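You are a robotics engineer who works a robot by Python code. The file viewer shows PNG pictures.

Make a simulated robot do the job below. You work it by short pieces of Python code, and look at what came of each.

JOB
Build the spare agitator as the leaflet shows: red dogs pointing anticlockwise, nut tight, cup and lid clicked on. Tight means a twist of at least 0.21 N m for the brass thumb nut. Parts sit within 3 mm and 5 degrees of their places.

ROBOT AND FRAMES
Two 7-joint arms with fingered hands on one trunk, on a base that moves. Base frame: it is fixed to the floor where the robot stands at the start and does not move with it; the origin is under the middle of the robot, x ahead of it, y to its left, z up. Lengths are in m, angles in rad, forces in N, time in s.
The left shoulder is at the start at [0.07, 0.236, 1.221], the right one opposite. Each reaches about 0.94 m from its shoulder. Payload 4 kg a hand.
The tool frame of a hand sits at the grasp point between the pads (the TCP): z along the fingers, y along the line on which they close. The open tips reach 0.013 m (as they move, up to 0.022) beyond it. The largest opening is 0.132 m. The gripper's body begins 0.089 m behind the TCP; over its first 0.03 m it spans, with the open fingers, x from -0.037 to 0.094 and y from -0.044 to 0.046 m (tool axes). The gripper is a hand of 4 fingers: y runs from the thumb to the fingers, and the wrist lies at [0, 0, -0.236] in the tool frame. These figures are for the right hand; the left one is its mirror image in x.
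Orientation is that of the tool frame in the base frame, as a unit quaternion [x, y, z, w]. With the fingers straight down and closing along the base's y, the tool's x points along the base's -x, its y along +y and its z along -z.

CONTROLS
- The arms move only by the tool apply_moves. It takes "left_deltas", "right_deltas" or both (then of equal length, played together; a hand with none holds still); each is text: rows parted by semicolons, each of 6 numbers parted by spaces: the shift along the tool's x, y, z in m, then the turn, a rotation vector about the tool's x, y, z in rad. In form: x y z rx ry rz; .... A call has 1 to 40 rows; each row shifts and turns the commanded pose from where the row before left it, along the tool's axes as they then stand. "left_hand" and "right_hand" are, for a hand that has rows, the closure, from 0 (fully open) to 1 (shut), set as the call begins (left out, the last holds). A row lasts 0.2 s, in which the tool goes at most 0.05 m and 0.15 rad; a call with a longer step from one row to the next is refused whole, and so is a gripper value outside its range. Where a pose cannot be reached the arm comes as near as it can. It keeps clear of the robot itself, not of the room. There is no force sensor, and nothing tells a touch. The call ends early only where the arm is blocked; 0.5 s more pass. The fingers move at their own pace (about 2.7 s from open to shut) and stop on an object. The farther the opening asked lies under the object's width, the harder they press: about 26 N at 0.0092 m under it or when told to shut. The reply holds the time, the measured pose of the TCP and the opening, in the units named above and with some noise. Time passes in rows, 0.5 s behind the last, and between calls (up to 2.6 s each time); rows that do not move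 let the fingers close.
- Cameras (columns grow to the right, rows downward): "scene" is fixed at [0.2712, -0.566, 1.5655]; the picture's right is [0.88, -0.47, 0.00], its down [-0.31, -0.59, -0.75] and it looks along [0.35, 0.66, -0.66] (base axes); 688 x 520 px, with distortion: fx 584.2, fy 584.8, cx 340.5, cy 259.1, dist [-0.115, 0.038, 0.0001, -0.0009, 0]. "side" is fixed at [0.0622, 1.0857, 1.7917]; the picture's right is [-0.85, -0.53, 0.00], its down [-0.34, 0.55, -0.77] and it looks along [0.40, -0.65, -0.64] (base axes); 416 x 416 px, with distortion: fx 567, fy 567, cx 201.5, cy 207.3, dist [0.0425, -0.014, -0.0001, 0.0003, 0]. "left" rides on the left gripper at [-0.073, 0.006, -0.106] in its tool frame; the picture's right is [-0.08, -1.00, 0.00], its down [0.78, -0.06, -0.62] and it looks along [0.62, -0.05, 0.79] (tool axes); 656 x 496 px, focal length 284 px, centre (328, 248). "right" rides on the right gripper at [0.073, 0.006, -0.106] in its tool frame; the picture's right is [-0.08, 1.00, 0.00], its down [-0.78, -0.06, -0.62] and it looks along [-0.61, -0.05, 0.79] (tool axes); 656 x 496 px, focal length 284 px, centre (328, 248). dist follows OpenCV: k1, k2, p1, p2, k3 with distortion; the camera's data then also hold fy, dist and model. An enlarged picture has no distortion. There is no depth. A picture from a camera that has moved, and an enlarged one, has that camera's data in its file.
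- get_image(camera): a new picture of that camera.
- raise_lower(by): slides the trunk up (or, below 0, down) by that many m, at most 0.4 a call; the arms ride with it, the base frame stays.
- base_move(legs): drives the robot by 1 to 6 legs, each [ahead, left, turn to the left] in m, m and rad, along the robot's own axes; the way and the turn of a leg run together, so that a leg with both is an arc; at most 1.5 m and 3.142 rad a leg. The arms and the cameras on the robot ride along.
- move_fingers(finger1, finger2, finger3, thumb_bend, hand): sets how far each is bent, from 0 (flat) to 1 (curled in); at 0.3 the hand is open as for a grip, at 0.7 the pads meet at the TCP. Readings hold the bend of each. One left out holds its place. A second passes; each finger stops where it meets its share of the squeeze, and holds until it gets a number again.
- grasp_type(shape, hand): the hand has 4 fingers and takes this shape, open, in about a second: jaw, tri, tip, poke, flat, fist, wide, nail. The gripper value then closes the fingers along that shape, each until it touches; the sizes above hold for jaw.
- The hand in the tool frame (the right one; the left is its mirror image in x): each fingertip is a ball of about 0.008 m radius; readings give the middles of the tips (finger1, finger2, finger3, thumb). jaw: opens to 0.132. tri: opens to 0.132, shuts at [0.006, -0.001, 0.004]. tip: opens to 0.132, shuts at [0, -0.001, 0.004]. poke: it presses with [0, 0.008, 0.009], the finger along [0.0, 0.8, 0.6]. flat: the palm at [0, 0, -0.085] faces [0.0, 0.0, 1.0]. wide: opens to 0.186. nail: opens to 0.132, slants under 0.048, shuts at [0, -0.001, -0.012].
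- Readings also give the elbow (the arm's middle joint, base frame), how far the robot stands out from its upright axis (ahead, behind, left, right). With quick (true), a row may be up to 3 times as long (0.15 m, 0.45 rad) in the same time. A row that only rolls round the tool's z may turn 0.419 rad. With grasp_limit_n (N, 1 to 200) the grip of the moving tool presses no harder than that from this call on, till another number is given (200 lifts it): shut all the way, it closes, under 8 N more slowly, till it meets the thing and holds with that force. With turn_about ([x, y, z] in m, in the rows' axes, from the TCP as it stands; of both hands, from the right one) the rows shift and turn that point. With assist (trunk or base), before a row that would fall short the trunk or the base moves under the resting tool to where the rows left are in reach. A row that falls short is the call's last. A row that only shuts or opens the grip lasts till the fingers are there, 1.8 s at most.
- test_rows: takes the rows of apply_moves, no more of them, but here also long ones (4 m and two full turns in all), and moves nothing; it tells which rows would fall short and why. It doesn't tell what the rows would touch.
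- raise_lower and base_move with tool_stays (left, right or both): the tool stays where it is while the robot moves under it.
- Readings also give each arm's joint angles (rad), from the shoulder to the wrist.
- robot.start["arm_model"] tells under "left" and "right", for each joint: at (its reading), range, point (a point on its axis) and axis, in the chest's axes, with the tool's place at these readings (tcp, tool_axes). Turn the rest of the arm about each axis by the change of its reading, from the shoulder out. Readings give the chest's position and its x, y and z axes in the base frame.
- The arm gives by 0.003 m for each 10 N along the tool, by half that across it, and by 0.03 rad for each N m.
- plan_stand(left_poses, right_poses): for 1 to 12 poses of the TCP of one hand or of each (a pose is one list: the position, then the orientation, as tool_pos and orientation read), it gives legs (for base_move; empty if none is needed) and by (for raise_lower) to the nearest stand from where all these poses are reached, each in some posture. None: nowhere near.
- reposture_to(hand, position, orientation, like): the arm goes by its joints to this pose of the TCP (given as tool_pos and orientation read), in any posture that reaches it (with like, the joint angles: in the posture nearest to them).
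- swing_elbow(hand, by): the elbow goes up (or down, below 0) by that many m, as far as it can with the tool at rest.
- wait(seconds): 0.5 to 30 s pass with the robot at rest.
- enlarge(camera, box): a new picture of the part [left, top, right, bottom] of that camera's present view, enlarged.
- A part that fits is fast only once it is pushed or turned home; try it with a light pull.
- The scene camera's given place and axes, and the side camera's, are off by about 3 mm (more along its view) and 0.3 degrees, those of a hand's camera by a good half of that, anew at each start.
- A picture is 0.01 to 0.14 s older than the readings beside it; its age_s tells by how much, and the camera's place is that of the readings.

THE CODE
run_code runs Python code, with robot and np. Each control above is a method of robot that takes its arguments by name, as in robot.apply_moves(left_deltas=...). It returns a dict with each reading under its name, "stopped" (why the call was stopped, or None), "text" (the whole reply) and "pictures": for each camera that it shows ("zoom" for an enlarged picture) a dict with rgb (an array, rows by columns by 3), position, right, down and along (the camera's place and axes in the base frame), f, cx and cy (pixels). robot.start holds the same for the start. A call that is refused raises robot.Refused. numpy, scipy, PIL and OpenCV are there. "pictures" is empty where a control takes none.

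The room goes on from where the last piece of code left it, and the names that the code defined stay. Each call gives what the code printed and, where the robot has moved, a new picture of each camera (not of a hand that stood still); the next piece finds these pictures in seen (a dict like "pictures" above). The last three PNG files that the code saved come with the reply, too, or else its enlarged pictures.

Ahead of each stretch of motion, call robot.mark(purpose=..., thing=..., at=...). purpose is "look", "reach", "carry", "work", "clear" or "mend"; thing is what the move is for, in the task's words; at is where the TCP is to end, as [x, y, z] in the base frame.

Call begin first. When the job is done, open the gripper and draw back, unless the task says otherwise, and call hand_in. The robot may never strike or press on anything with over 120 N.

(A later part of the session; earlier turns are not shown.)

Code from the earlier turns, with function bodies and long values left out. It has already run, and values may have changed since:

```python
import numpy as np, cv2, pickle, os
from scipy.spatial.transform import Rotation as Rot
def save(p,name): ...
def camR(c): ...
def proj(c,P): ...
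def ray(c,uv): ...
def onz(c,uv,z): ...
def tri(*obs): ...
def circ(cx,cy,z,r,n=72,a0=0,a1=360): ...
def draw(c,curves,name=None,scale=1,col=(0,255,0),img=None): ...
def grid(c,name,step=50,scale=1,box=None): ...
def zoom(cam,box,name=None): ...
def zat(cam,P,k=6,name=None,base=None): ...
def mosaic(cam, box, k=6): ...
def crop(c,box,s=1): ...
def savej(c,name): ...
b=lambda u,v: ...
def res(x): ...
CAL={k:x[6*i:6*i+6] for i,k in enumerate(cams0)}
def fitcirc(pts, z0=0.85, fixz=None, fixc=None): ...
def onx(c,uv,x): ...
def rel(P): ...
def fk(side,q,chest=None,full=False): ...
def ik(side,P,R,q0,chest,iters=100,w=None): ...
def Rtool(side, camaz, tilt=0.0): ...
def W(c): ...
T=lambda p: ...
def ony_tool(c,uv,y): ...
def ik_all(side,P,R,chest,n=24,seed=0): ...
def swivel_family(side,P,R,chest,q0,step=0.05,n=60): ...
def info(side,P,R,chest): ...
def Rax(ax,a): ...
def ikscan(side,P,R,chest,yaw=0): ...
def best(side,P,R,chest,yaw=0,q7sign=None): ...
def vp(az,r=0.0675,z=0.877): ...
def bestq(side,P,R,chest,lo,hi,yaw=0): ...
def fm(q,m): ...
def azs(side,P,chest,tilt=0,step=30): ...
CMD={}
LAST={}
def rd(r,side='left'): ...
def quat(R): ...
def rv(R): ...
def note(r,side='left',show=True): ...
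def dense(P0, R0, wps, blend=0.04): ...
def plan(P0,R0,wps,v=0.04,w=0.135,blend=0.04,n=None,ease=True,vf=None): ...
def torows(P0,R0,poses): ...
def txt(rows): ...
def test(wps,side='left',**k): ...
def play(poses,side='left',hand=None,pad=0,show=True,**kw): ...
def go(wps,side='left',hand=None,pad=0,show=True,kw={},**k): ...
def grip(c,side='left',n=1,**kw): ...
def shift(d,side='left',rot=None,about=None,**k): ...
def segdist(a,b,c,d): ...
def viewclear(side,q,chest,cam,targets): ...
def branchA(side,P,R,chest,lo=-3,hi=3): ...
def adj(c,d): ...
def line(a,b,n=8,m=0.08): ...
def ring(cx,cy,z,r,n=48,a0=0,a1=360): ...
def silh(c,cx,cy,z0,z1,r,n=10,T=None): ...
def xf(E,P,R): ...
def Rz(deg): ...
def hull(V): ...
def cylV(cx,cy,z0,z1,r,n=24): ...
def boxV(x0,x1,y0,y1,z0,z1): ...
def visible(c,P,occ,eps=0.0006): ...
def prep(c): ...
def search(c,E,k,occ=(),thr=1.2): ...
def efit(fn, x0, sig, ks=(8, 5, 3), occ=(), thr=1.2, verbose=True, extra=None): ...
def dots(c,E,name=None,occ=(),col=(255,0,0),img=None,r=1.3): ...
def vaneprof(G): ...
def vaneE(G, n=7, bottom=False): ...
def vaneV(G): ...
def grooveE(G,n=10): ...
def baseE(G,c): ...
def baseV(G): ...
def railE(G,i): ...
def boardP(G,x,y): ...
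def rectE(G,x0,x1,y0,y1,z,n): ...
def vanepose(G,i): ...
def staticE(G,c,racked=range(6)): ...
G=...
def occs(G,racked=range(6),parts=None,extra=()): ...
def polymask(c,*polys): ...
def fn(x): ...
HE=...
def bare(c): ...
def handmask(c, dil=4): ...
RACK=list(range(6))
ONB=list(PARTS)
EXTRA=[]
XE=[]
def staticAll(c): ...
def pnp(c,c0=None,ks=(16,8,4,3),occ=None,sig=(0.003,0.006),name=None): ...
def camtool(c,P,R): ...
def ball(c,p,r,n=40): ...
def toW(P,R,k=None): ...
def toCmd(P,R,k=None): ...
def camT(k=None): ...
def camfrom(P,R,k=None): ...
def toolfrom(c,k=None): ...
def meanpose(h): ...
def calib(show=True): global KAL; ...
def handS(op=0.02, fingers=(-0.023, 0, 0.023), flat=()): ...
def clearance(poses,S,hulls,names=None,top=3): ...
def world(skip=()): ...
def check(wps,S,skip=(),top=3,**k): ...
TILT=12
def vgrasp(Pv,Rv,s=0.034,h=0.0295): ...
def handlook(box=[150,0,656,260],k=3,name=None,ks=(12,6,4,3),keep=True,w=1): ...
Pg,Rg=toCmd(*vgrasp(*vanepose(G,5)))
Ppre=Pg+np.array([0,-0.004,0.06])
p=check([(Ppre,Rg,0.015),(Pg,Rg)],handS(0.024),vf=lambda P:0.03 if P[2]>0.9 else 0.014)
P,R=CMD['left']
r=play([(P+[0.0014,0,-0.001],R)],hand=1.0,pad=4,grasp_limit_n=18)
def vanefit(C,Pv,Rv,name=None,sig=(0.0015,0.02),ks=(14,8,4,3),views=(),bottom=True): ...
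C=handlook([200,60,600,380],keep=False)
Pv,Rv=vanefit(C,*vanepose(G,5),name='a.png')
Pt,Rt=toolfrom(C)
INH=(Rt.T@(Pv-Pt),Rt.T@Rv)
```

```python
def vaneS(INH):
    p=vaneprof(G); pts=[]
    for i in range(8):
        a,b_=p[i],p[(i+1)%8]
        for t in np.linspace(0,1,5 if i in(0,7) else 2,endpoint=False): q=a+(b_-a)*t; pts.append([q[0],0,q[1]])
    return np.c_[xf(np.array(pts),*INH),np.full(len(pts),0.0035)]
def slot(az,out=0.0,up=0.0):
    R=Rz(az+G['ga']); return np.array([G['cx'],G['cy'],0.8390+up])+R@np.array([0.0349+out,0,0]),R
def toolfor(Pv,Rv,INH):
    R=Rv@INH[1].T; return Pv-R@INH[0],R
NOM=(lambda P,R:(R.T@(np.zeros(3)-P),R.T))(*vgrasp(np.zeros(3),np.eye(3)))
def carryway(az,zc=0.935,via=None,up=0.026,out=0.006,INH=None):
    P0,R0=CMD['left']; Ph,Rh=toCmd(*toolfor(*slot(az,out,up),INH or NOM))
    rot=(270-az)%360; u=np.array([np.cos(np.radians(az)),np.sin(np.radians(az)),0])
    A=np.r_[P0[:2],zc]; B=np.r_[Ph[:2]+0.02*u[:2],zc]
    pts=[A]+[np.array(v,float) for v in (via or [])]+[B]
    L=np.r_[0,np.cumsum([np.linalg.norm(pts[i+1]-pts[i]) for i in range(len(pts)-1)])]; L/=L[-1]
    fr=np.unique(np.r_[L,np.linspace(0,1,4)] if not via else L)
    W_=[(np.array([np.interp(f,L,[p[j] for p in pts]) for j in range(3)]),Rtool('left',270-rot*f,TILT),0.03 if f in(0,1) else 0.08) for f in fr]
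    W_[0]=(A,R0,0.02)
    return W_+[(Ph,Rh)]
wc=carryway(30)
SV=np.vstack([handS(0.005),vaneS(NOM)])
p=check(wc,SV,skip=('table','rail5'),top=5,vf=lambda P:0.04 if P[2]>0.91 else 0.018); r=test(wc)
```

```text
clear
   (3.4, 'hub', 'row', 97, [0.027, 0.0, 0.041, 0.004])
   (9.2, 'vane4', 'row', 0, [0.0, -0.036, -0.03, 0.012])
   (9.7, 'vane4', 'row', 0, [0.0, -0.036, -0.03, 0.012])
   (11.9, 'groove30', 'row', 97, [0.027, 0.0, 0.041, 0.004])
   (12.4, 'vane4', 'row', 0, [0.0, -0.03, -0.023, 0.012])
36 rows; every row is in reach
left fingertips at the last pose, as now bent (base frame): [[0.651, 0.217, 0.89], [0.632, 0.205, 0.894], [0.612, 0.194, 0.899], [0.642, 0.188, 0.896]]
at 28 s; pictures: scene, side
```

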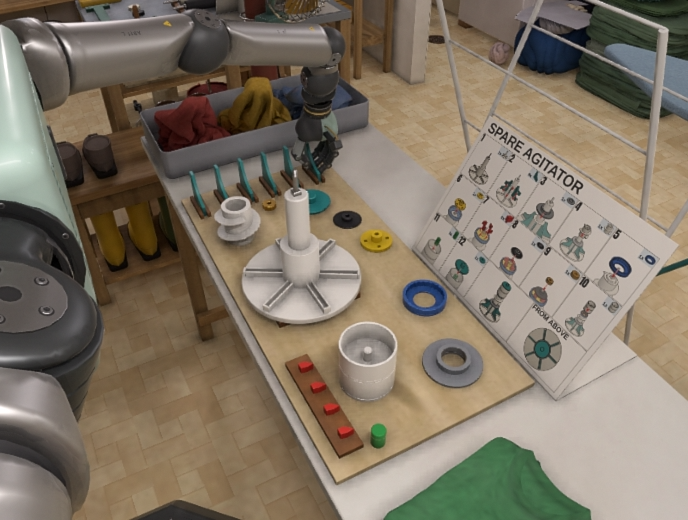

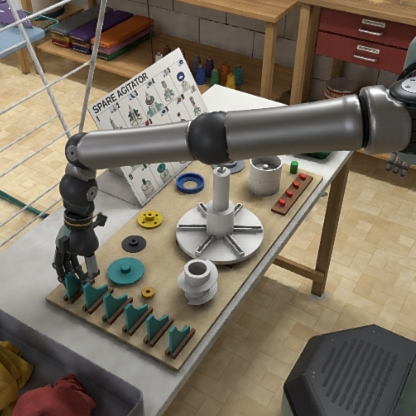

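```python
robot.mark(purpose='carry',thing='vane 1 to its groove',at=toCmd(*toolfor(*slot(30),NOM))[0].tolist())
r=play(p)
print(r['left_fingertips'])
C=handlook([130,0,560,400],name='a.png')
Zs=W(zat('scene',slot(30,0.03,0.05)[0],k=6,name='b.png'))
Zd=W(zat('side',slot(30,0.03,0.05)[0],k=6,name='c.png'))
```

```text
t 36.9 stopped None pos [0.6365 0.1989 0.8994] err mm [-0.1 -0.5  0.2] mrad [-2.  4.  0.] grip 0.0029 q [ 1.76  0.64 -2.18  1.53 -1.12  0.38 -1.74] chest [0.1125, -0.0504, 1.2976]
[[-0.0232, 0.0075, 0.0052], [0.0001, 0.0077, 0.0055], [0.0232, 0.0075, 0.0055], [0.0001, -0.0116, 0.003]]
edge fit: [(166, 0.75)]
pnp corr [-1.9001 -0.2675  0.6299] [2.1506 3.508  1.5146] sd [0.22 0.21 0.21 0.83 1.29 1.27]
tool in W [0.6343 0.1995 0.9002] off mm [-2.1 -0.2  0.8] mrad [2.2 3.5 1.5]
at 37 s; pictures: scene, left, side, a.png, b.png, c.png
```

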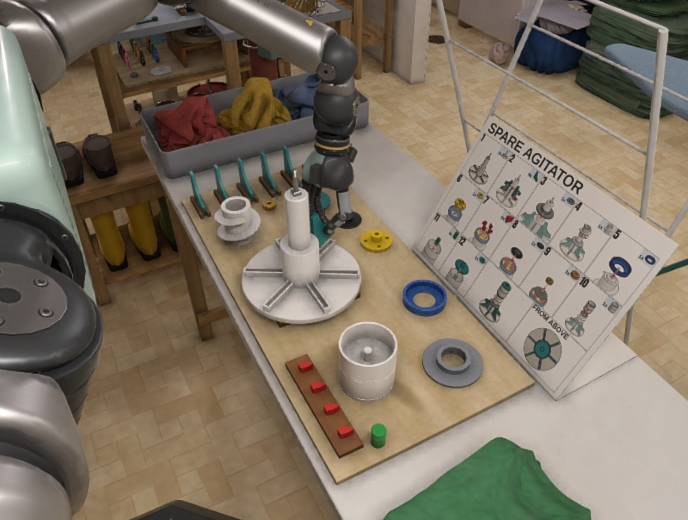

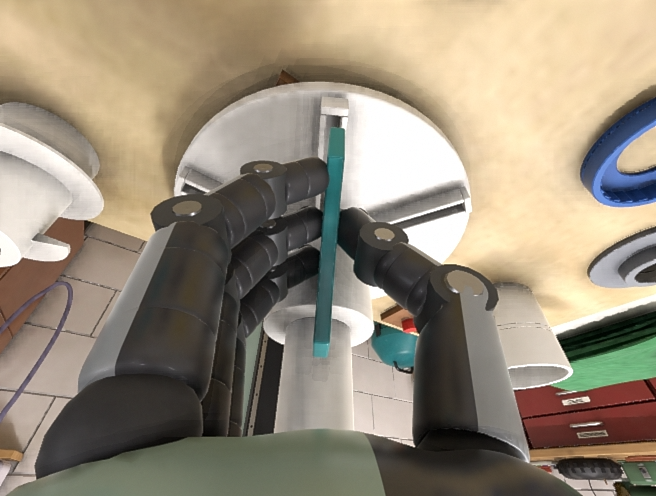

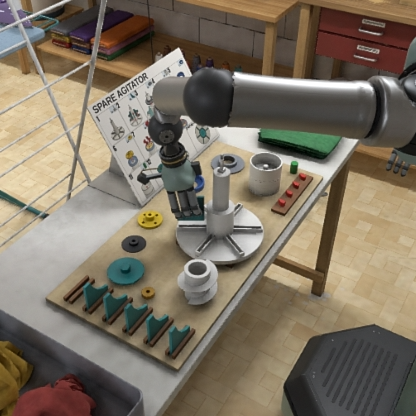

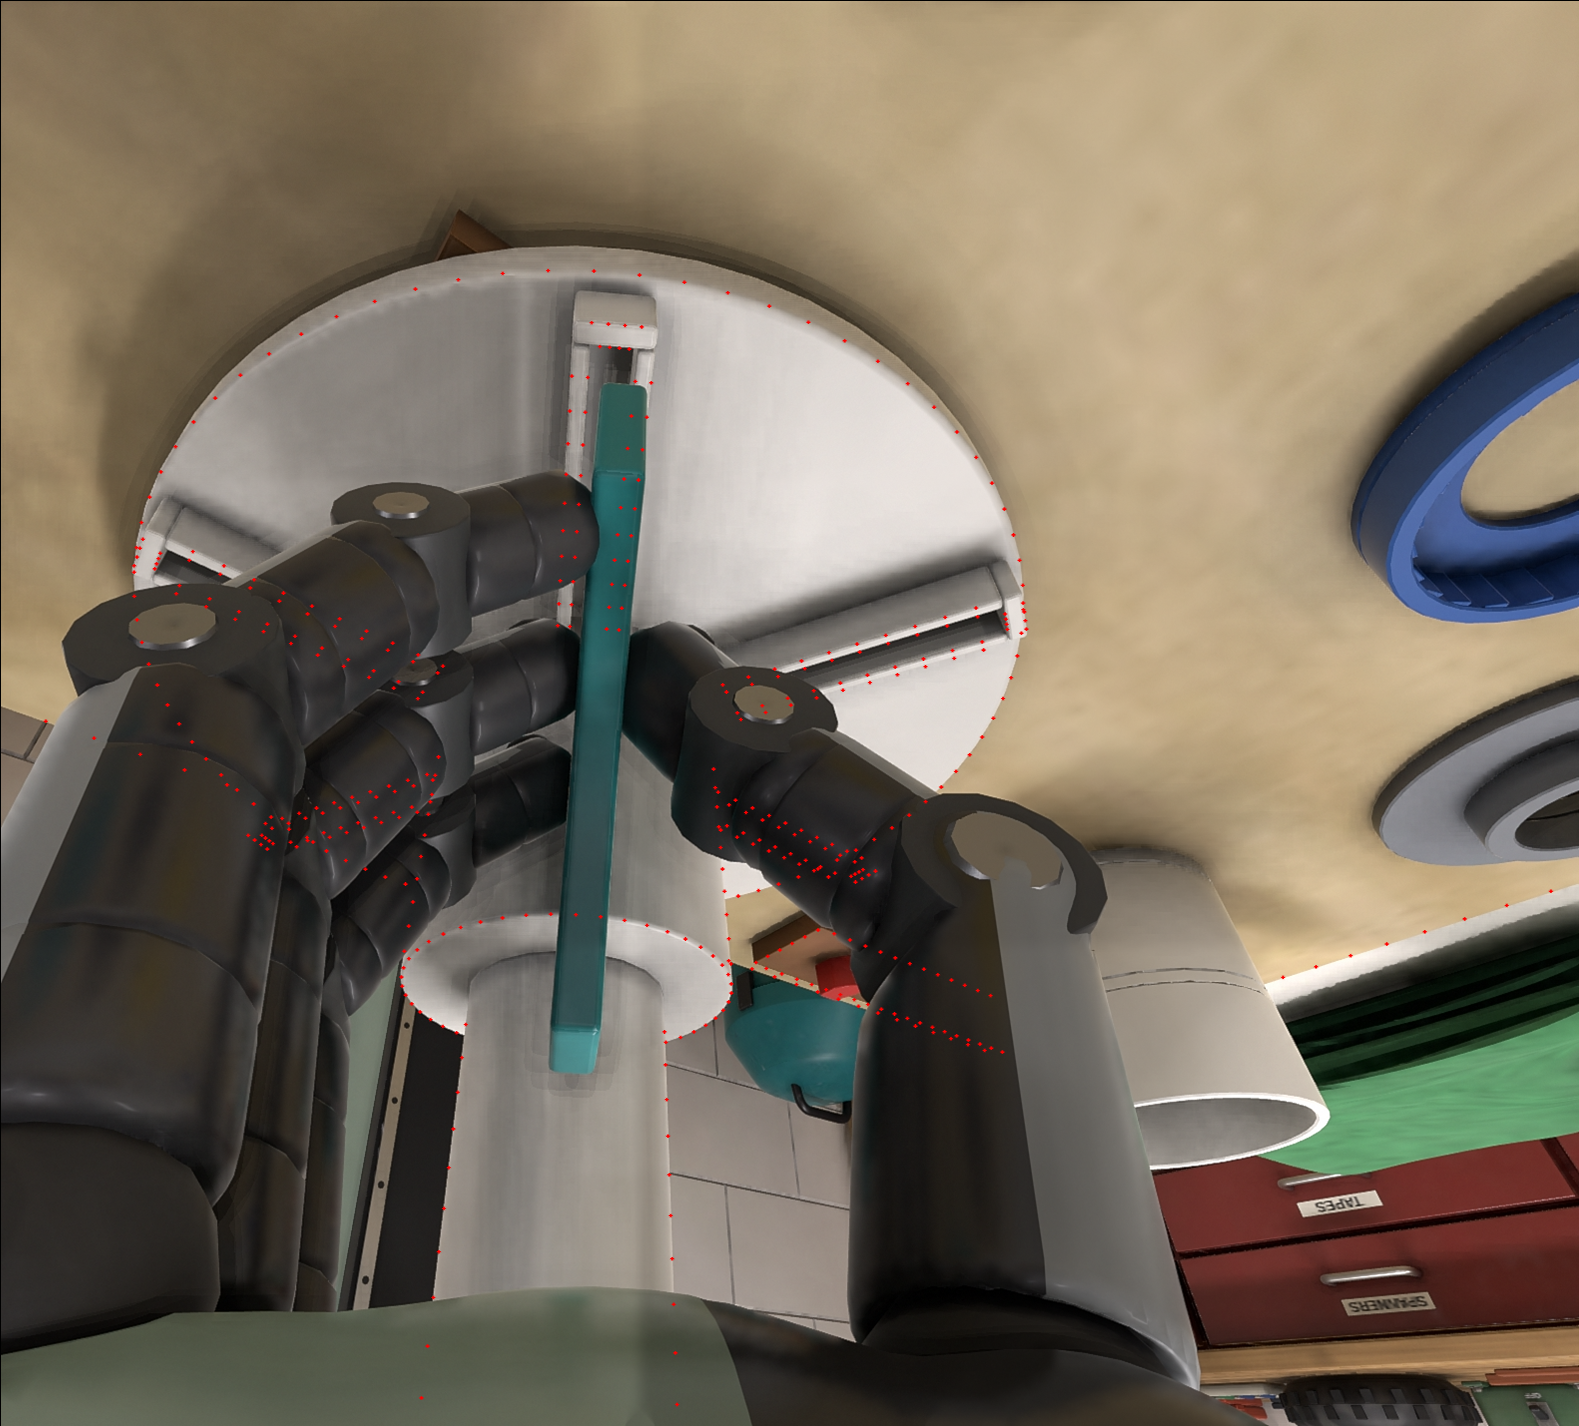

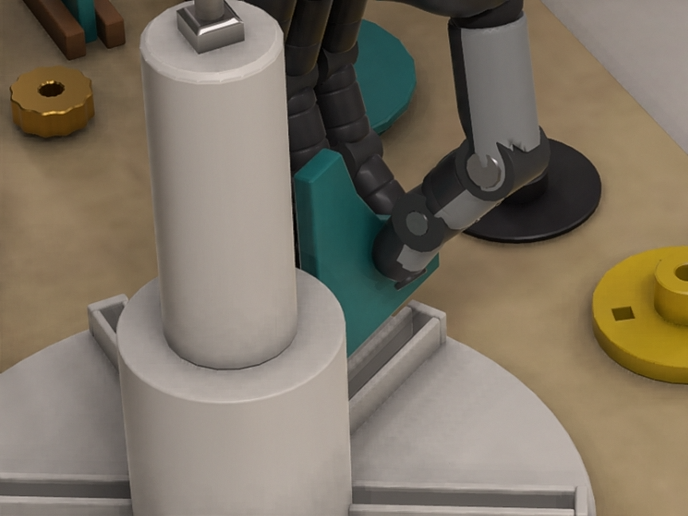

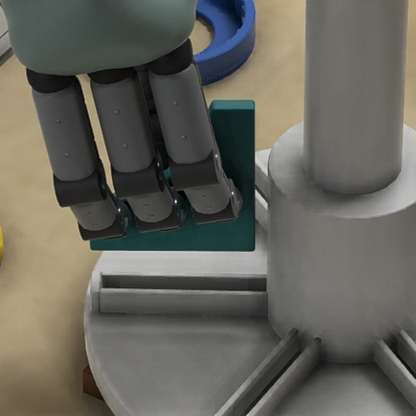

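```python
lib6=r'''
_vis0=visible if '_vis0' not in globals() else _vis0
def visible(c,P,occ,eps=0.0006):
    v=_vis0(c,P,occ,eps); S=c.get('spheres')
    if S is not None and len(P):
        o=np.asarray(c['position'],float); d=P-o; L=np.linalg.norm(d,axis=1); d=d/L[:,None]; q=S[:,:3]-o
        t=d@q.T; h2=(q*q).sum(1)[None]-t*t; r2=(S[:,3]**2)[None]
        v&=~((h2<r2)&(t>0)&(t-np.sqrt(np.maximum(r2-h2,0))<L[:,None]-0.001)&(np.linalg.norm(q,axis=1)>S[:,3]+0.002)[None]).any(1)
    return v
def sethand(c,P,R,S,grow=0.001):
    S=S[:-2] if c.get('cam')=='left' else S
    c['spheres']=np.c_[xf(S[:,:3],P,R),S[:,3]+grow]; return c
def W(c):
    prep(c); return adj(c,CAL['sc' if c.get('cam')=='scene' else 'sd'])
def vaneFront(G,n=9):
    p=vaneprof(G); t=G['vt']/2; E=[]
    for y in (-t,t):
        for i in range(1,7): a,b=p[i],p[i+1]; E.append(line((a[0],y,a[1]),(b[0],y,b[1]),n*2 if i==6 else n))
    for i in (1,2,6,7): E.append(line((p[i,0],-t,p[i,1]),(p[i,0],t,p[i,1]),5,0.25))
    return np.vstack(E)
def vanefit(C,Pv,Rv,views=(),name=None,sig=(0.0015,0.03),ks=(14,8,5,3),occ0=None):
    E=vaneE(G,n=9,bottom=True); EF=vaneFront(G); mid=np.array([0.034,0,0.03]); VV=vaneV(G)
    def pose(x):
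        R=Rv@Rot.from_rotvec(x[3:]).as_matrix(); return Pv+Rv@(mid+x[:3])-R@mid,R
    o0=occs(G,RACK,ONB,EXTRA) if occ0 is None else occ0; oc=[hull(xf(v,Pv,Rv)) for v in VV]+o0
    S=[sig[0]]*3+[sig[1]]*3; x=np.zeros(6)
    if C is not None:
        C2=dict(C); C2['mask']=None; C2['spheres']=None
        x=efit(lambda x:[(C2,xf(EF,*pose(x)),())],x,S,ks,verbose=False)
    if views:
        oc=[hull(xf(v,*pose(x))) for v in VV]+o0
        x=efit(lambda x:([(C2,xf(EF,*pose(x)),())] if C is not None else [])+[(c,xf(E,*pose(x)),oc) for c in views],x,S,(7,4,3))
    else: print('fit',[(len(r),np.median(np.abs(r)).round(2)) for r in efit.res])
    if name:
        ims=[]
        if C is not None:
            u=proj(C,xf(mid,*pose(x)))[0]; ims.append(dots(crop(C2,[u[0]-150,u[1]-330,u[0]+150,u[1]+470]),xf(EF,*pose(x))))
        for c in views: ims.append(dots(c,xf(E,*pose(x)),None,oc,r=1.0))
        save(hcat(ims),name)
    return pose(x)
def hcat(ims):
    H=max(i.shape[0] for i in ims); return np.hstack([np.pad(i,((0,H-i.shape[0]),(0,4),(0,0))) for i in ims])
def rel_slot(az,Pv,Rv):
    P,R=slot(az); d=R.T@(Pv-P); e=R.T@(Pv+Rv@np.array([G['vl'],0,0])-P)-[G['vl'],0,0]
    print('inner corner (out,side,up) mm',(d*1000).round(2),'outer',(e*1000).round(2),'rot deg (roll,pitch,yaw)',np.degrees(rv(R.T@Rv)).round(2),'sd',(efit.sd*1000).round(2)); return d,e
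def handlook(box=[150,0,656,260],k=3,name=None,ks=(12,6,4,3),keep=True,w=1,S=None,occx=()):
    L=mosaic('left',box,k=k); handmask(L); T=toW(*CMD['left']); c0=camfrom(*T)
    sethand(L,*T,handS(max(LAST['left_grip_width'],0.003)) if S is None else S,0.002)
    C=pnp(L,c0,ks=ks,sig=(0.002,0.004),name=name,occ=occs(G,RACK,ONB,EXTRA)+[hull(v) for v in occx])
    P,R=toolfrom(C); print('tool in W',P,'off mm',((P-T[0])*1000).round(1),'mrad',(rv(R@T[1].T)*1000).round(1))
    if keep: HE.append(dict(cam=bare(C),read=dict(LAST),given=bare(L),cmd=CMD['left'],w=w))
    return C
def fixedviews(P,T,S,cams=('scene','side'),k=6):
    return [sethand(W(zat(cam,P,k=k)),*T,S,0.002) for cam in cams]
'''
open('lib6.py','w').write(lib6); exec(lib6)
def vane_measure(az,name='a.png',cams=('scene','side'),keep=True):
    global INH
    T=toW(*CMD['left']); Pv0,Rv0=T[0]+T[1]@INH[0],T[1]@INH[1]
    vv=[xf(v*[1,1.6,1],Pv0,Rv0) for v in vaneV(G)]
    C=handlook([130,0,560,400],occx=vv,keep=keep); T=toolfrom(C)
    V=fixedviews(Pv0+Rv0@np.array([0.03,0,0.03]),T,handS(0.004),cams)
    Pv,Rv=vanefit(C,T[0]+T[1]@INH[0],T[1]@INH[1],V,name)
    INH=(T[1].T@(Pv-T[0]),T[1].T@Rv); rel_slot(az,Pv,Rv); print('in hand vs nominal mm',(NOM[1].T@(INH[0]-NOM[0])*1000).round(1),np.degrees(rv(NOM[1].T@INH[1])).round(1))
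    return Pv,Rv
HE.pop(); INH=NOM
Pv,Rv=vane_measure(30); calib()
```

```text
edge fit: [(141, 0.68)]
pnp corr [-1.6879 -0.4183  0.6456] [2.754  4.2122 0.516 ] sd [0.25 0.27 0.22 0.76 1.39 1.67]
tool in W [0.6344 0.1995 0.9002] off mm [-2.  -0.2  0.8] mrad [2.8 4.2 0.5]
edge fit: [(141, 0.77), (75, 0.8), (72, 0.4)]
inner corner (out,side,up) mm [ 4.01 -1.86 28.14] outer [ 4.   -1.42 27.71] rot deg (roll,pitch,yaw) [-1.44  0.37  0.39] sd [0.1  0.08 0.11 4.02 3.74 4.38]
in hand vs nominal mm [-0.  -2.8  1.2] [-1.7  0.2  0.4]
KAL world [-1.   0.3  0.5 -0.1  0.7 -2.3] eye [ 0.7 -1.4  0.2 -0.6 -1.   0.1]
   res mm [ 0.9 -0.2 -2.8] mrad [-1.7 -0.4 -0.5]
   res mm [ 0.5  0.  -0.3] mrad [-0.5  0.9  0.5]
   res mm [ 0.8  0.1 -0.7] mrad [-0.3  1.5  0.7]
   res mm [-0.7 -0.4  0.4] mrad [-0.3 -0.5 -1. ]
   res mm [-0.2  0.3  0.4] mrad [ 0.6 -1.1 -1.4]
   res mm [-0.4  0.1  0.5] mrad [1.1 0.8 0.7]
at 37 s; pictures: a.png
```

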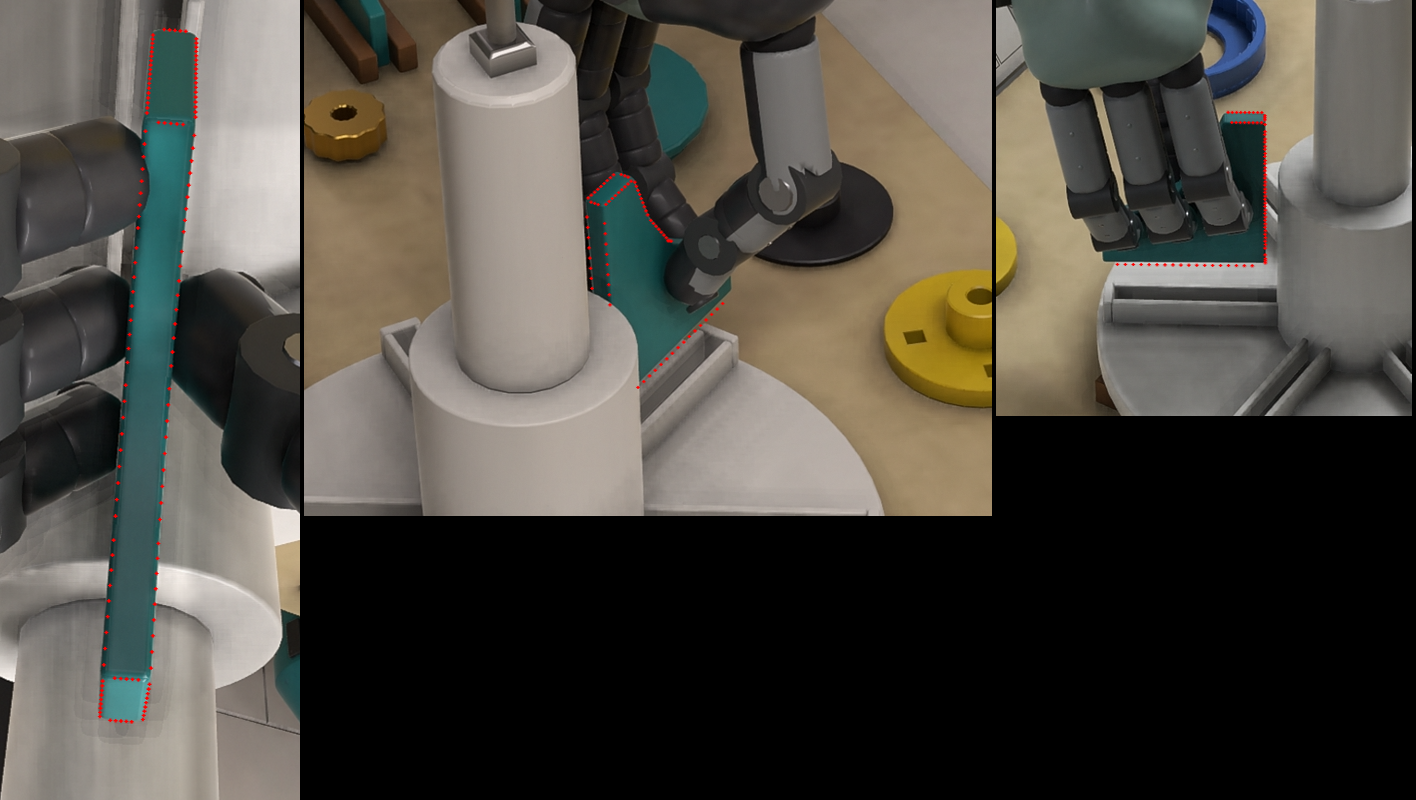

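```python
def diffpose(Pv,Rv,Pd,Rd):
    # command that takes the held part from its measured pose to the wanted one
    Pt=Pv-Rv@INH[1].T@INH[0]; Q=Rd@Rv.T; Pn=Pd+Q@(Pt-Pv); P,R=CMD['left']
    return P+(Pn-Pt),Q@R
w=diffpose(Pv,Rv,*slot(30,0.0,0.0135))
r=go([w],v=0.008)
Pv,Rv=vane_measure(30)
```

```text
t 37.8 stopped None pos [0.6328 0.1976 0.8854] err mm [ 0.3 -0.4  0.6] mrad [-5. -2. -2.] grip 0.0025 q [ 1.73  0.62 -2.19  1.52 -1.11  0.35 -1.73] chest [0.1125, -0.0504, 1.2977]
edge fit: [(138, 0.55)]
pnp corr [ 0.0788 -0.0446  0.7747] [-3.0489 -2.6305 -2.9115] sd [0.22 0.21 0.2  0.8  1.33 1.34]
tool in W [0.6317 0.198  0.886 ] off mm [ 0.2 -0.1  0.7] mrad [-3.  -2.6 -2.9]
edge fit: [(140, 0.9), (58, 0.81), (73, 0.54)]
inner corner (out,side,up) mm [ 0.98  0.13 13.37] outer [ 0.97 -1.03 13.65] rot deg (roll,pitch,yaw) [ 0.04 -0.24 -1.  ] sd [0.11 0.1  0.11 5.13 3.74 5.65]
in hand vs nominal mm [-0.2 -1.9  1. ] [-1.2  0.1 -0.4]
at 38 s; pictures: scene, left, side, a.png
```

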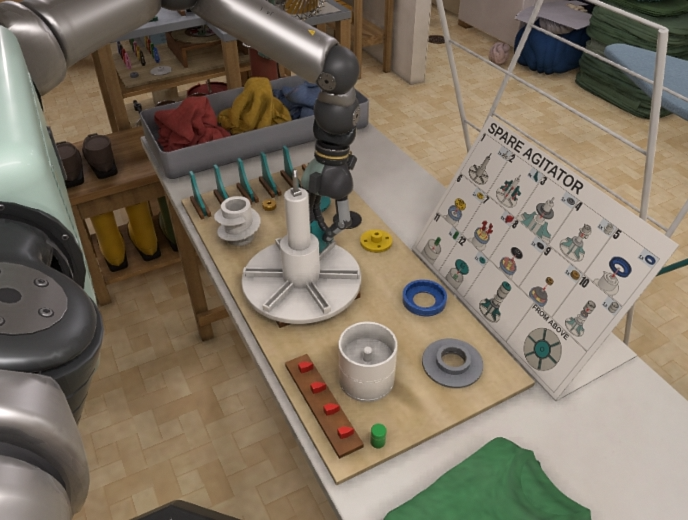

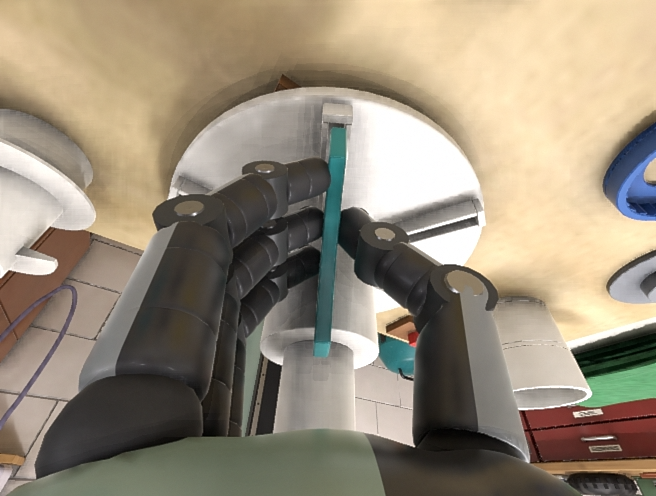

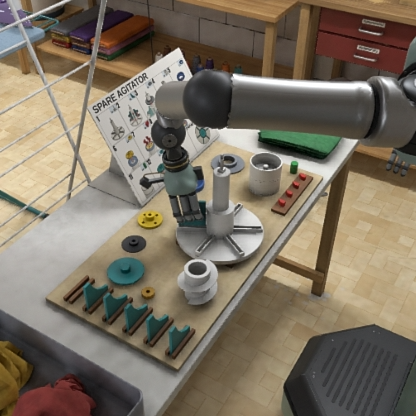

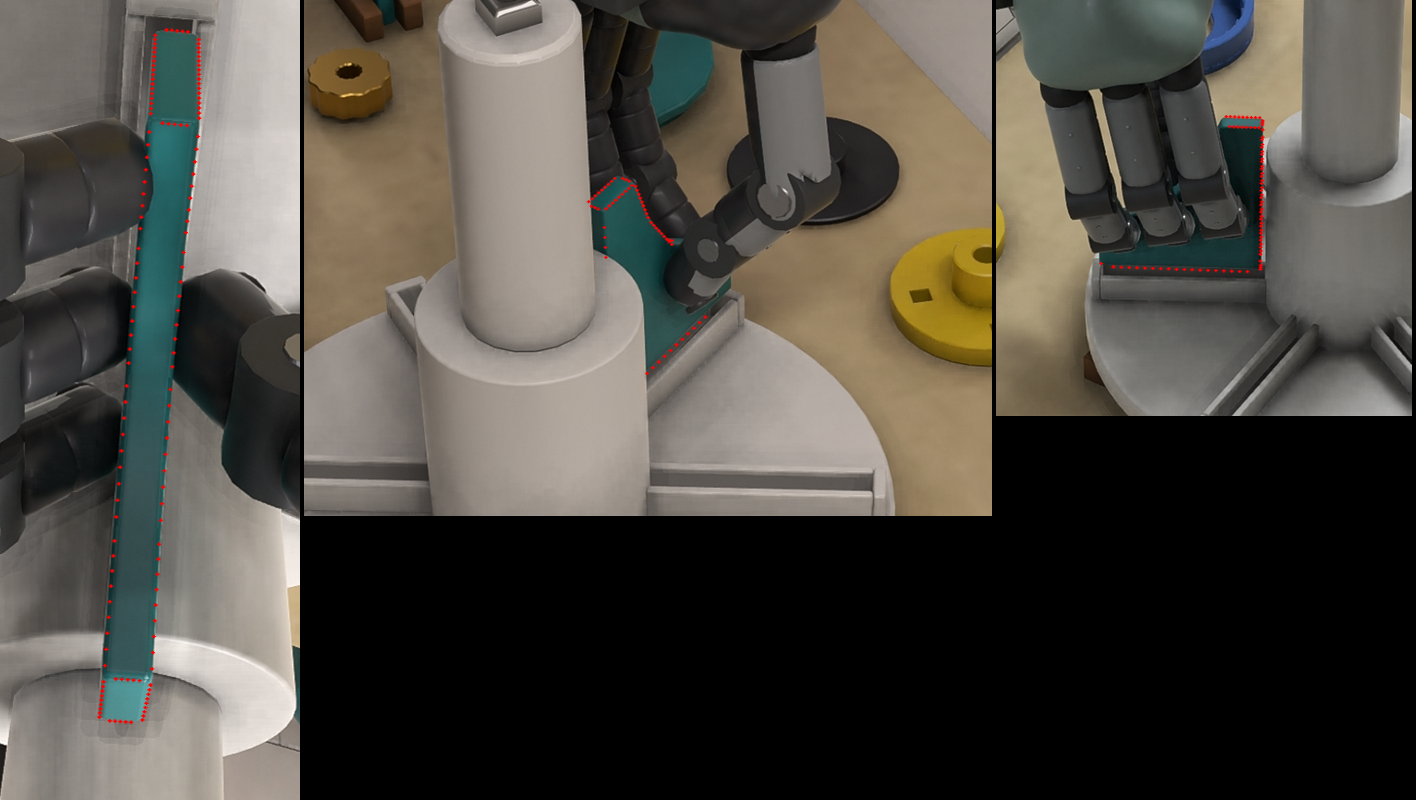

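```python
P1,R1=diffpose(Pv,Rv,*slot(30,-0.0002,0.0125))
P,R=CMD['left']; R1=Rot.from_rotvec(0.65*rv(R1@R.T)).as_matrix()@R
r=play([(P1,R1)]*2+plan(P1,R1,[(P1-[0,0,0.013],R1)],v=0.004))
Pv,Rv=vane_measure(30,keep=False)
```

```text
t 39.7 stopped None pos [0.6314 0.1977 0.871 ] err mm [ 0.  -0.2  0.2] mrad [ 1. -1. -6.] grip 0.0025 q [ 1.7   0.61 -2.19  1.51 -1.09  0.34 -1.73] chest [0.1125, -0.0504, 1.2976]
edge fit: [(143, 0.42)]
pnp corr [-0.2015 -0.6125  0.3164] [ 0.4543 -1.8094 -4.9296] sd [0.2  0.21 0.17 0.73 1.24 1.43]
tool in W [0.6301 0.1978 0.8714] off mm [-0.3 -0.2  0.2] mrad [ 0.5 -1.8 -4.9]
edge fit: [(130, 0.6), (48, 0.65), (66, 0.31)]
inner corner (out,side,up) mm [-0.44 -0.99 -1.05] outer [-0.44 -0.31 -1.01] rot deg (roll,pitch,yaw) [-0.89 -0.05  0.58] sd [0.1  0.09 0.11 4.74 3.69 5.03]
in hand vs nominal mm [-0.1 -3.4  1.2] [-2.3  0.2  0.6]
at 40 s; pictures: scene, left, side, a.png
```

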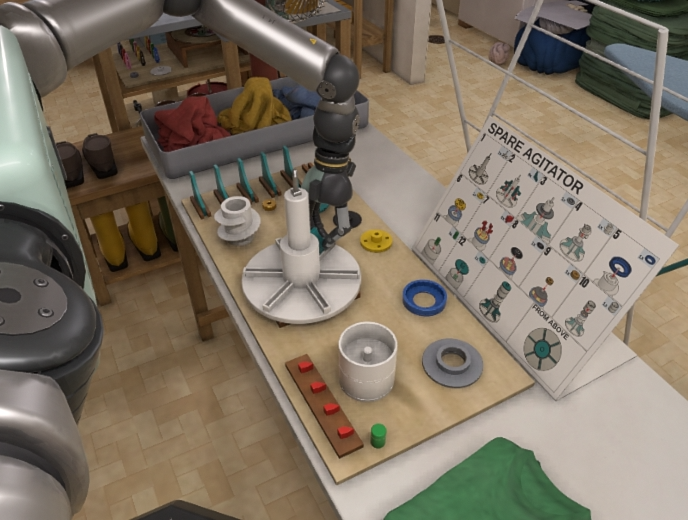

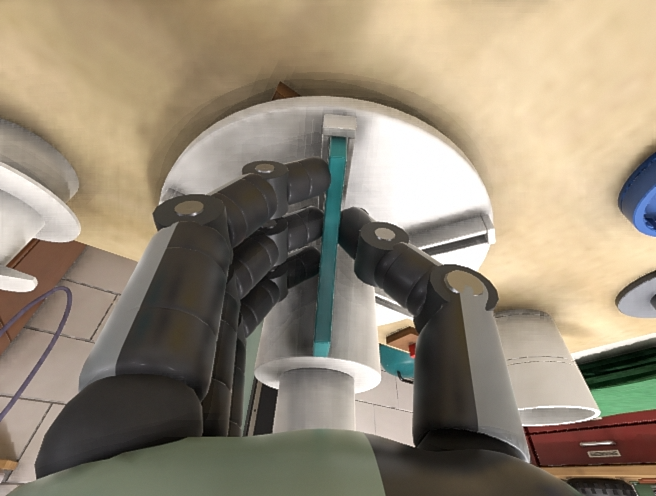

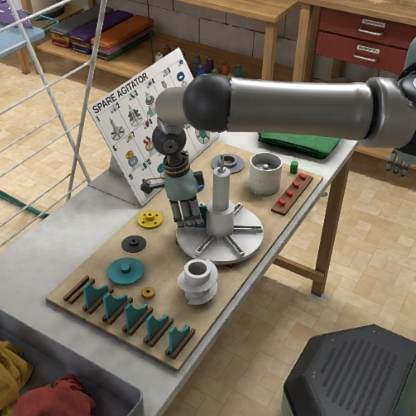

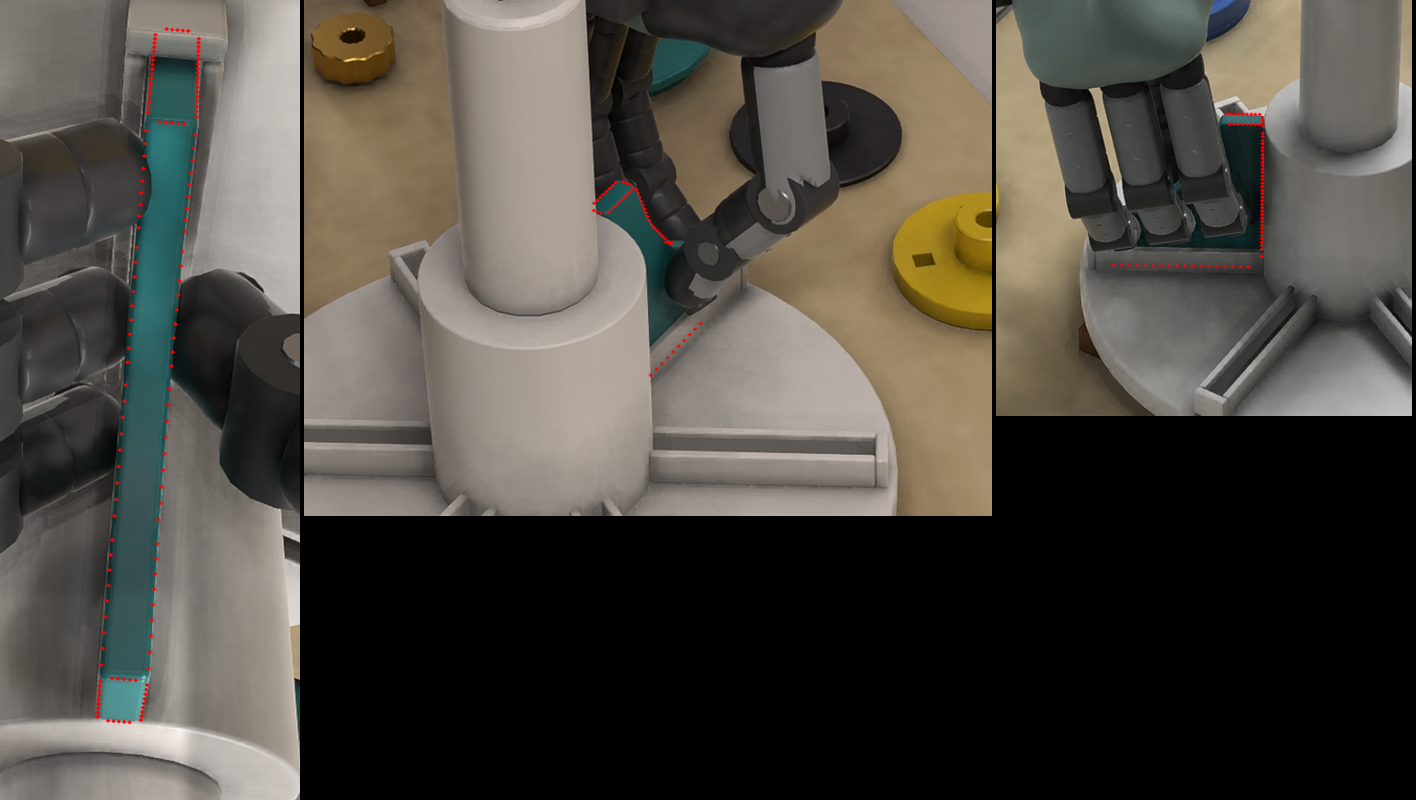

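```python
robot.mark(purpose='work',thing='press vane 1 home',at=(CMD['left'][0]-[0,0,0.0025]).tolist())
r=shift([0,0,-0.0025],v=0.0015)
Pv,Rv=vane_measure(30,keep=False,name=None)
```

```text
t 40.4 stopped None pos [0.6327 0.1991 0.8696] err mm [1.3 1.2 1.3] mrad [-1. -3. -7.] grip 0.0025 q [ 1.7   0.61 -2.19  1.5  -1.09  0.34 -1.73] chest [0.1122, -0.0506, 1.2977]
edge fit: [(143, 0.41)]
pnp corr [ 0.1005 -0.2479  1.8002] [ 0.2674 -2.1093 -4.6431] sd [0.2  0.22 0.17 0.73 1.26 1.47]
tool in W [0.6304 0.1981 0.8704] off mm [0.1 0.1 1.6] mrad [ 0.3 -2.1 -4.6]
edge fit: [(123, 0.62), (48, 0.54), (63, 0.38)]
inner corner (out,side,up) mm [ 0.03 -0.29 -2.08] outer [ 0.03  0.01 -1.91] rot deg (roll,pitch,yaw) [-0.36 -0.15  0.26] sd [0.15 0.1  0.12 5.01 4.84 5.26]
in hand vs nominal mm [-0.1 -2.8  1.2] [-1.8  0.1  0.3]
at 40 s; pictures: scene, side, 237_zoom.png, 238_zoom.png, 239_zoom.png
```

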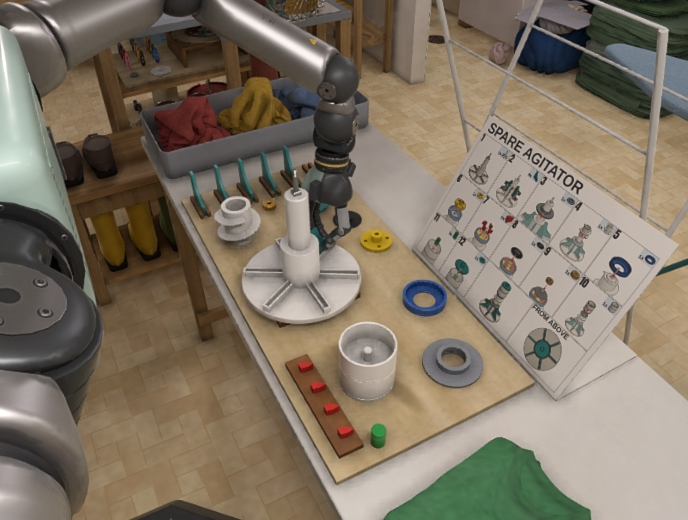

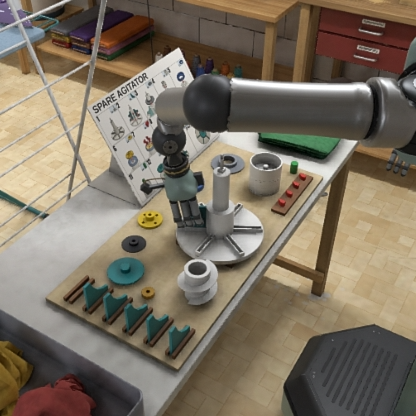

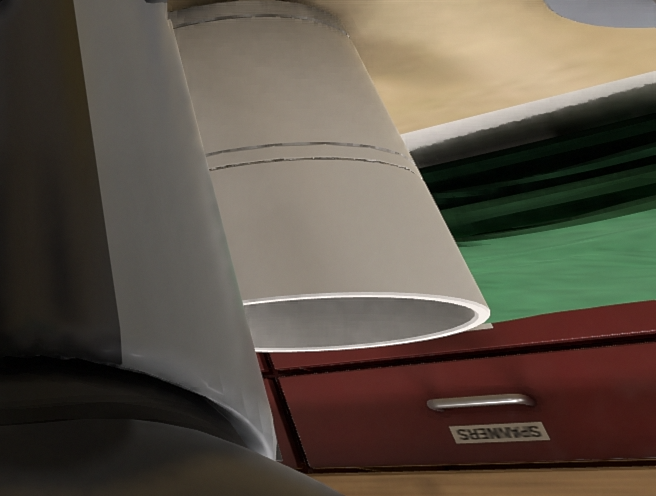

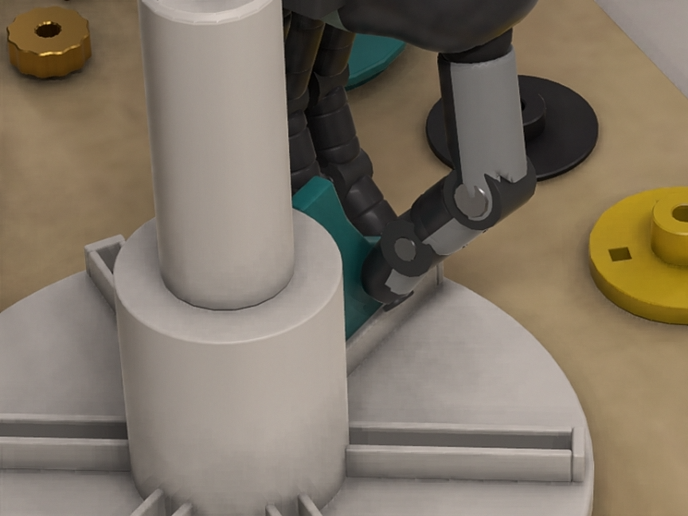

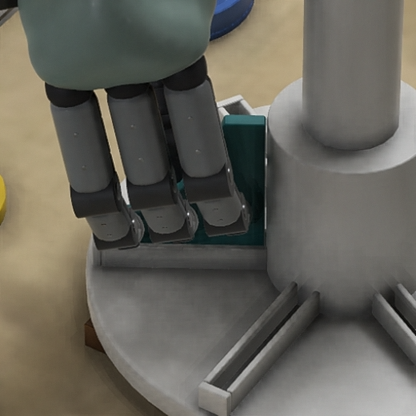

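```python
def slot(az,out=0.0,up=0.0):
    R=Rz(az+G['ga']); return np.array([G['cx'],G['cy'],0.8370+up])+R@np.array([0.0349+out,0,0]),R
NOM0=NOM
NOM=(NOM0[0]+NOM0[1]@np.array([-0.0001,-0.0027,0.0012]),NOM0[1]@Rot.from_rotvec(np.radians([-1.7,0.1,0.2])).as_matrix())
SET=[]
def placed(az):
    SET.append(az); EXTRA.extend([xf(v,*slot(az)) for v in vaneV(G)]); XE.append(xf(vaneE(G),*slot(az)))
def pickpose(i):
    P,R=vgrasp(*vanepose(G,i),h=0.0287); return toCmd(P+[0.0014,0,0],R)
def backway(az,i,zc=0.945,via=None,ztop=None):
    P0,R0=CMD['left']; Pg,Rg=pickpose(i); rot=(270-az)%360; u=np.array([np.cos(np.radians(az)),np.sin(np.radians(az)),0])
    A=np.r_[P0[:2]+0.025*u[:2],zc]; B=np.r_[Pg[:2]+[0,-0.008],ztop or 0.93]
    pts=[A]+[np.array(v,float) for v in (via or [])]+[B]
    L=np.r_[0,np.cumsum([np.linalg.norm(pts[j+1]-pts[j]) for j in range(len(pts)-1)])]; L/=L[-1]
    fr=L if via else np.linspace(0,1,4)
    W_=[(np.array([np.interp(f,L,[p[j] for p in pts]) for j in range(3)]),Rtool('left',270-rot*(1-f),TILT),0.025 if f in(0,1) else 0.08) for f in fr]
    W_[-1]=(B,Rg,0.025)
    return W_+[(Pg,Rg)]
placed(30)
wb=backway(30,4); vfb=lambda P:0.04 if P[2]>0.91 else 0.018
p=check(wb,handS(0.024),top=5,vf=vfb); r=test(wb)
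```

```text
clear
   (3.0, 'rail4', 'row', 101, [-0.023, 0.019, 0.005, 0.008])
   (5.5, 'vane3', 'row', 101, [0.0, -0.041, -0.03, 0.012])
   (5.9, 'vane3', 'row', 101, [0.0, -0.036, -0.023, 0.012])
   (5.9, 'vane3', 'row', 101, [0.0, -0.036, -0.023, 0.012])
   (6.6, 'set0', 'row', 0, [0.0, -0.021, 0.004, 0.01])
37 rows; every row is in reach
left fingertips at the last pose, as now bent (base frame): [[0.705, 0.463, 0.836], [0.705, 0.486, 0.841], [0.706, 0.508, 0.846], [0.686, 0.485, 0.843]]
at 40 s; pictures: scene, side
```

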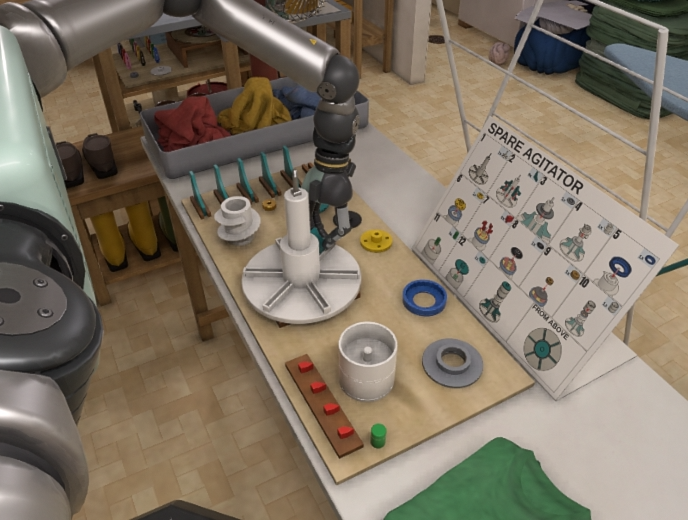

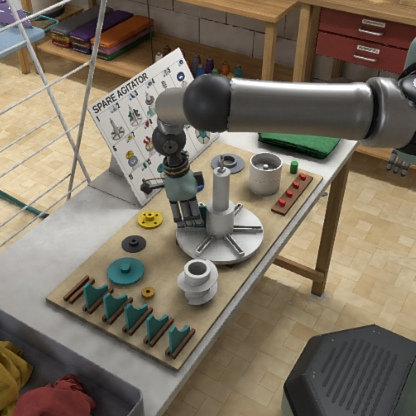

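```python
def release_and_fetch(az,i,via=None,zc=0.945):
    P,R=CMD['left']
    robot.mark(purpose='clear',thing='vane in its groove',at=(P+[0,0,0.07]).tolist())
    play([(P+[0,0,0.0014],R)]*2,hand=0.81,show=False)
    wb=backway(az,i,via=via,zc=zc); p=plan(*CMD['left'],wb,vf=vfb)
    robot.mark(purpose='reach',thing='next vane',at=wb[-1][0].tolist())
    return play(p)
r=release_and_fetch(30,4)
C=handlook([200,0,656,330])
Pw=toolfrom(C)[0]; print('to wanted mm',((toW(*pickpose(4))[0]-Pw)*1000).round(1))
V=[W(zat(c,slot(30,0.03,0.04)[0])) for c in('scene','side')]
EX=EXTRA[:]; EXTRA[:]=[]; Pv,Rv=vanefit(None,*slot(30),V,'a.png'); EXTRA[:]=EX; rel_slot(30,Pv,Rv)
```

```text
t 50.8 stopped None pos [0.698  0.4844 0.8465] err mm [ 0.3 -0.5  0.3] mrad [-3.  4. -1.] grip 0.0243 q [ 1.48  0.82 -1.96  0.97 -1.2  -0.01  1.77] chest [0.1117, -0.0504, 1.2983]
edge fit: [(319, 0.94)]
pnp corr [-0.8039  0.0907  0.6776] [-0.7751  3.6896 -1.8844] sd [0.13 0.19 0.23 1.69 0.94 0.82]
tool in W [0.6963 0.4849 0.8472] off mm [-1.   0.   0.6] mrad [-0.8  3.7 -1.9]
to wanted mm [ 1.  -0.  -0.6]
edge fit: [(96, 0.6), (167, 0.64)]
inner corner (out,side,up) mm [ 0.23  1.38 -0.08] outer [0.22 0.34 0.3 ] rot deg (roll,pitch,yaw) [ 1.05 -0.33 -0.89] sd [0.13 0.14 0.12 6.78 2.93 8.59]
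at 51 s; pictures: scene, left, side, a.png
```

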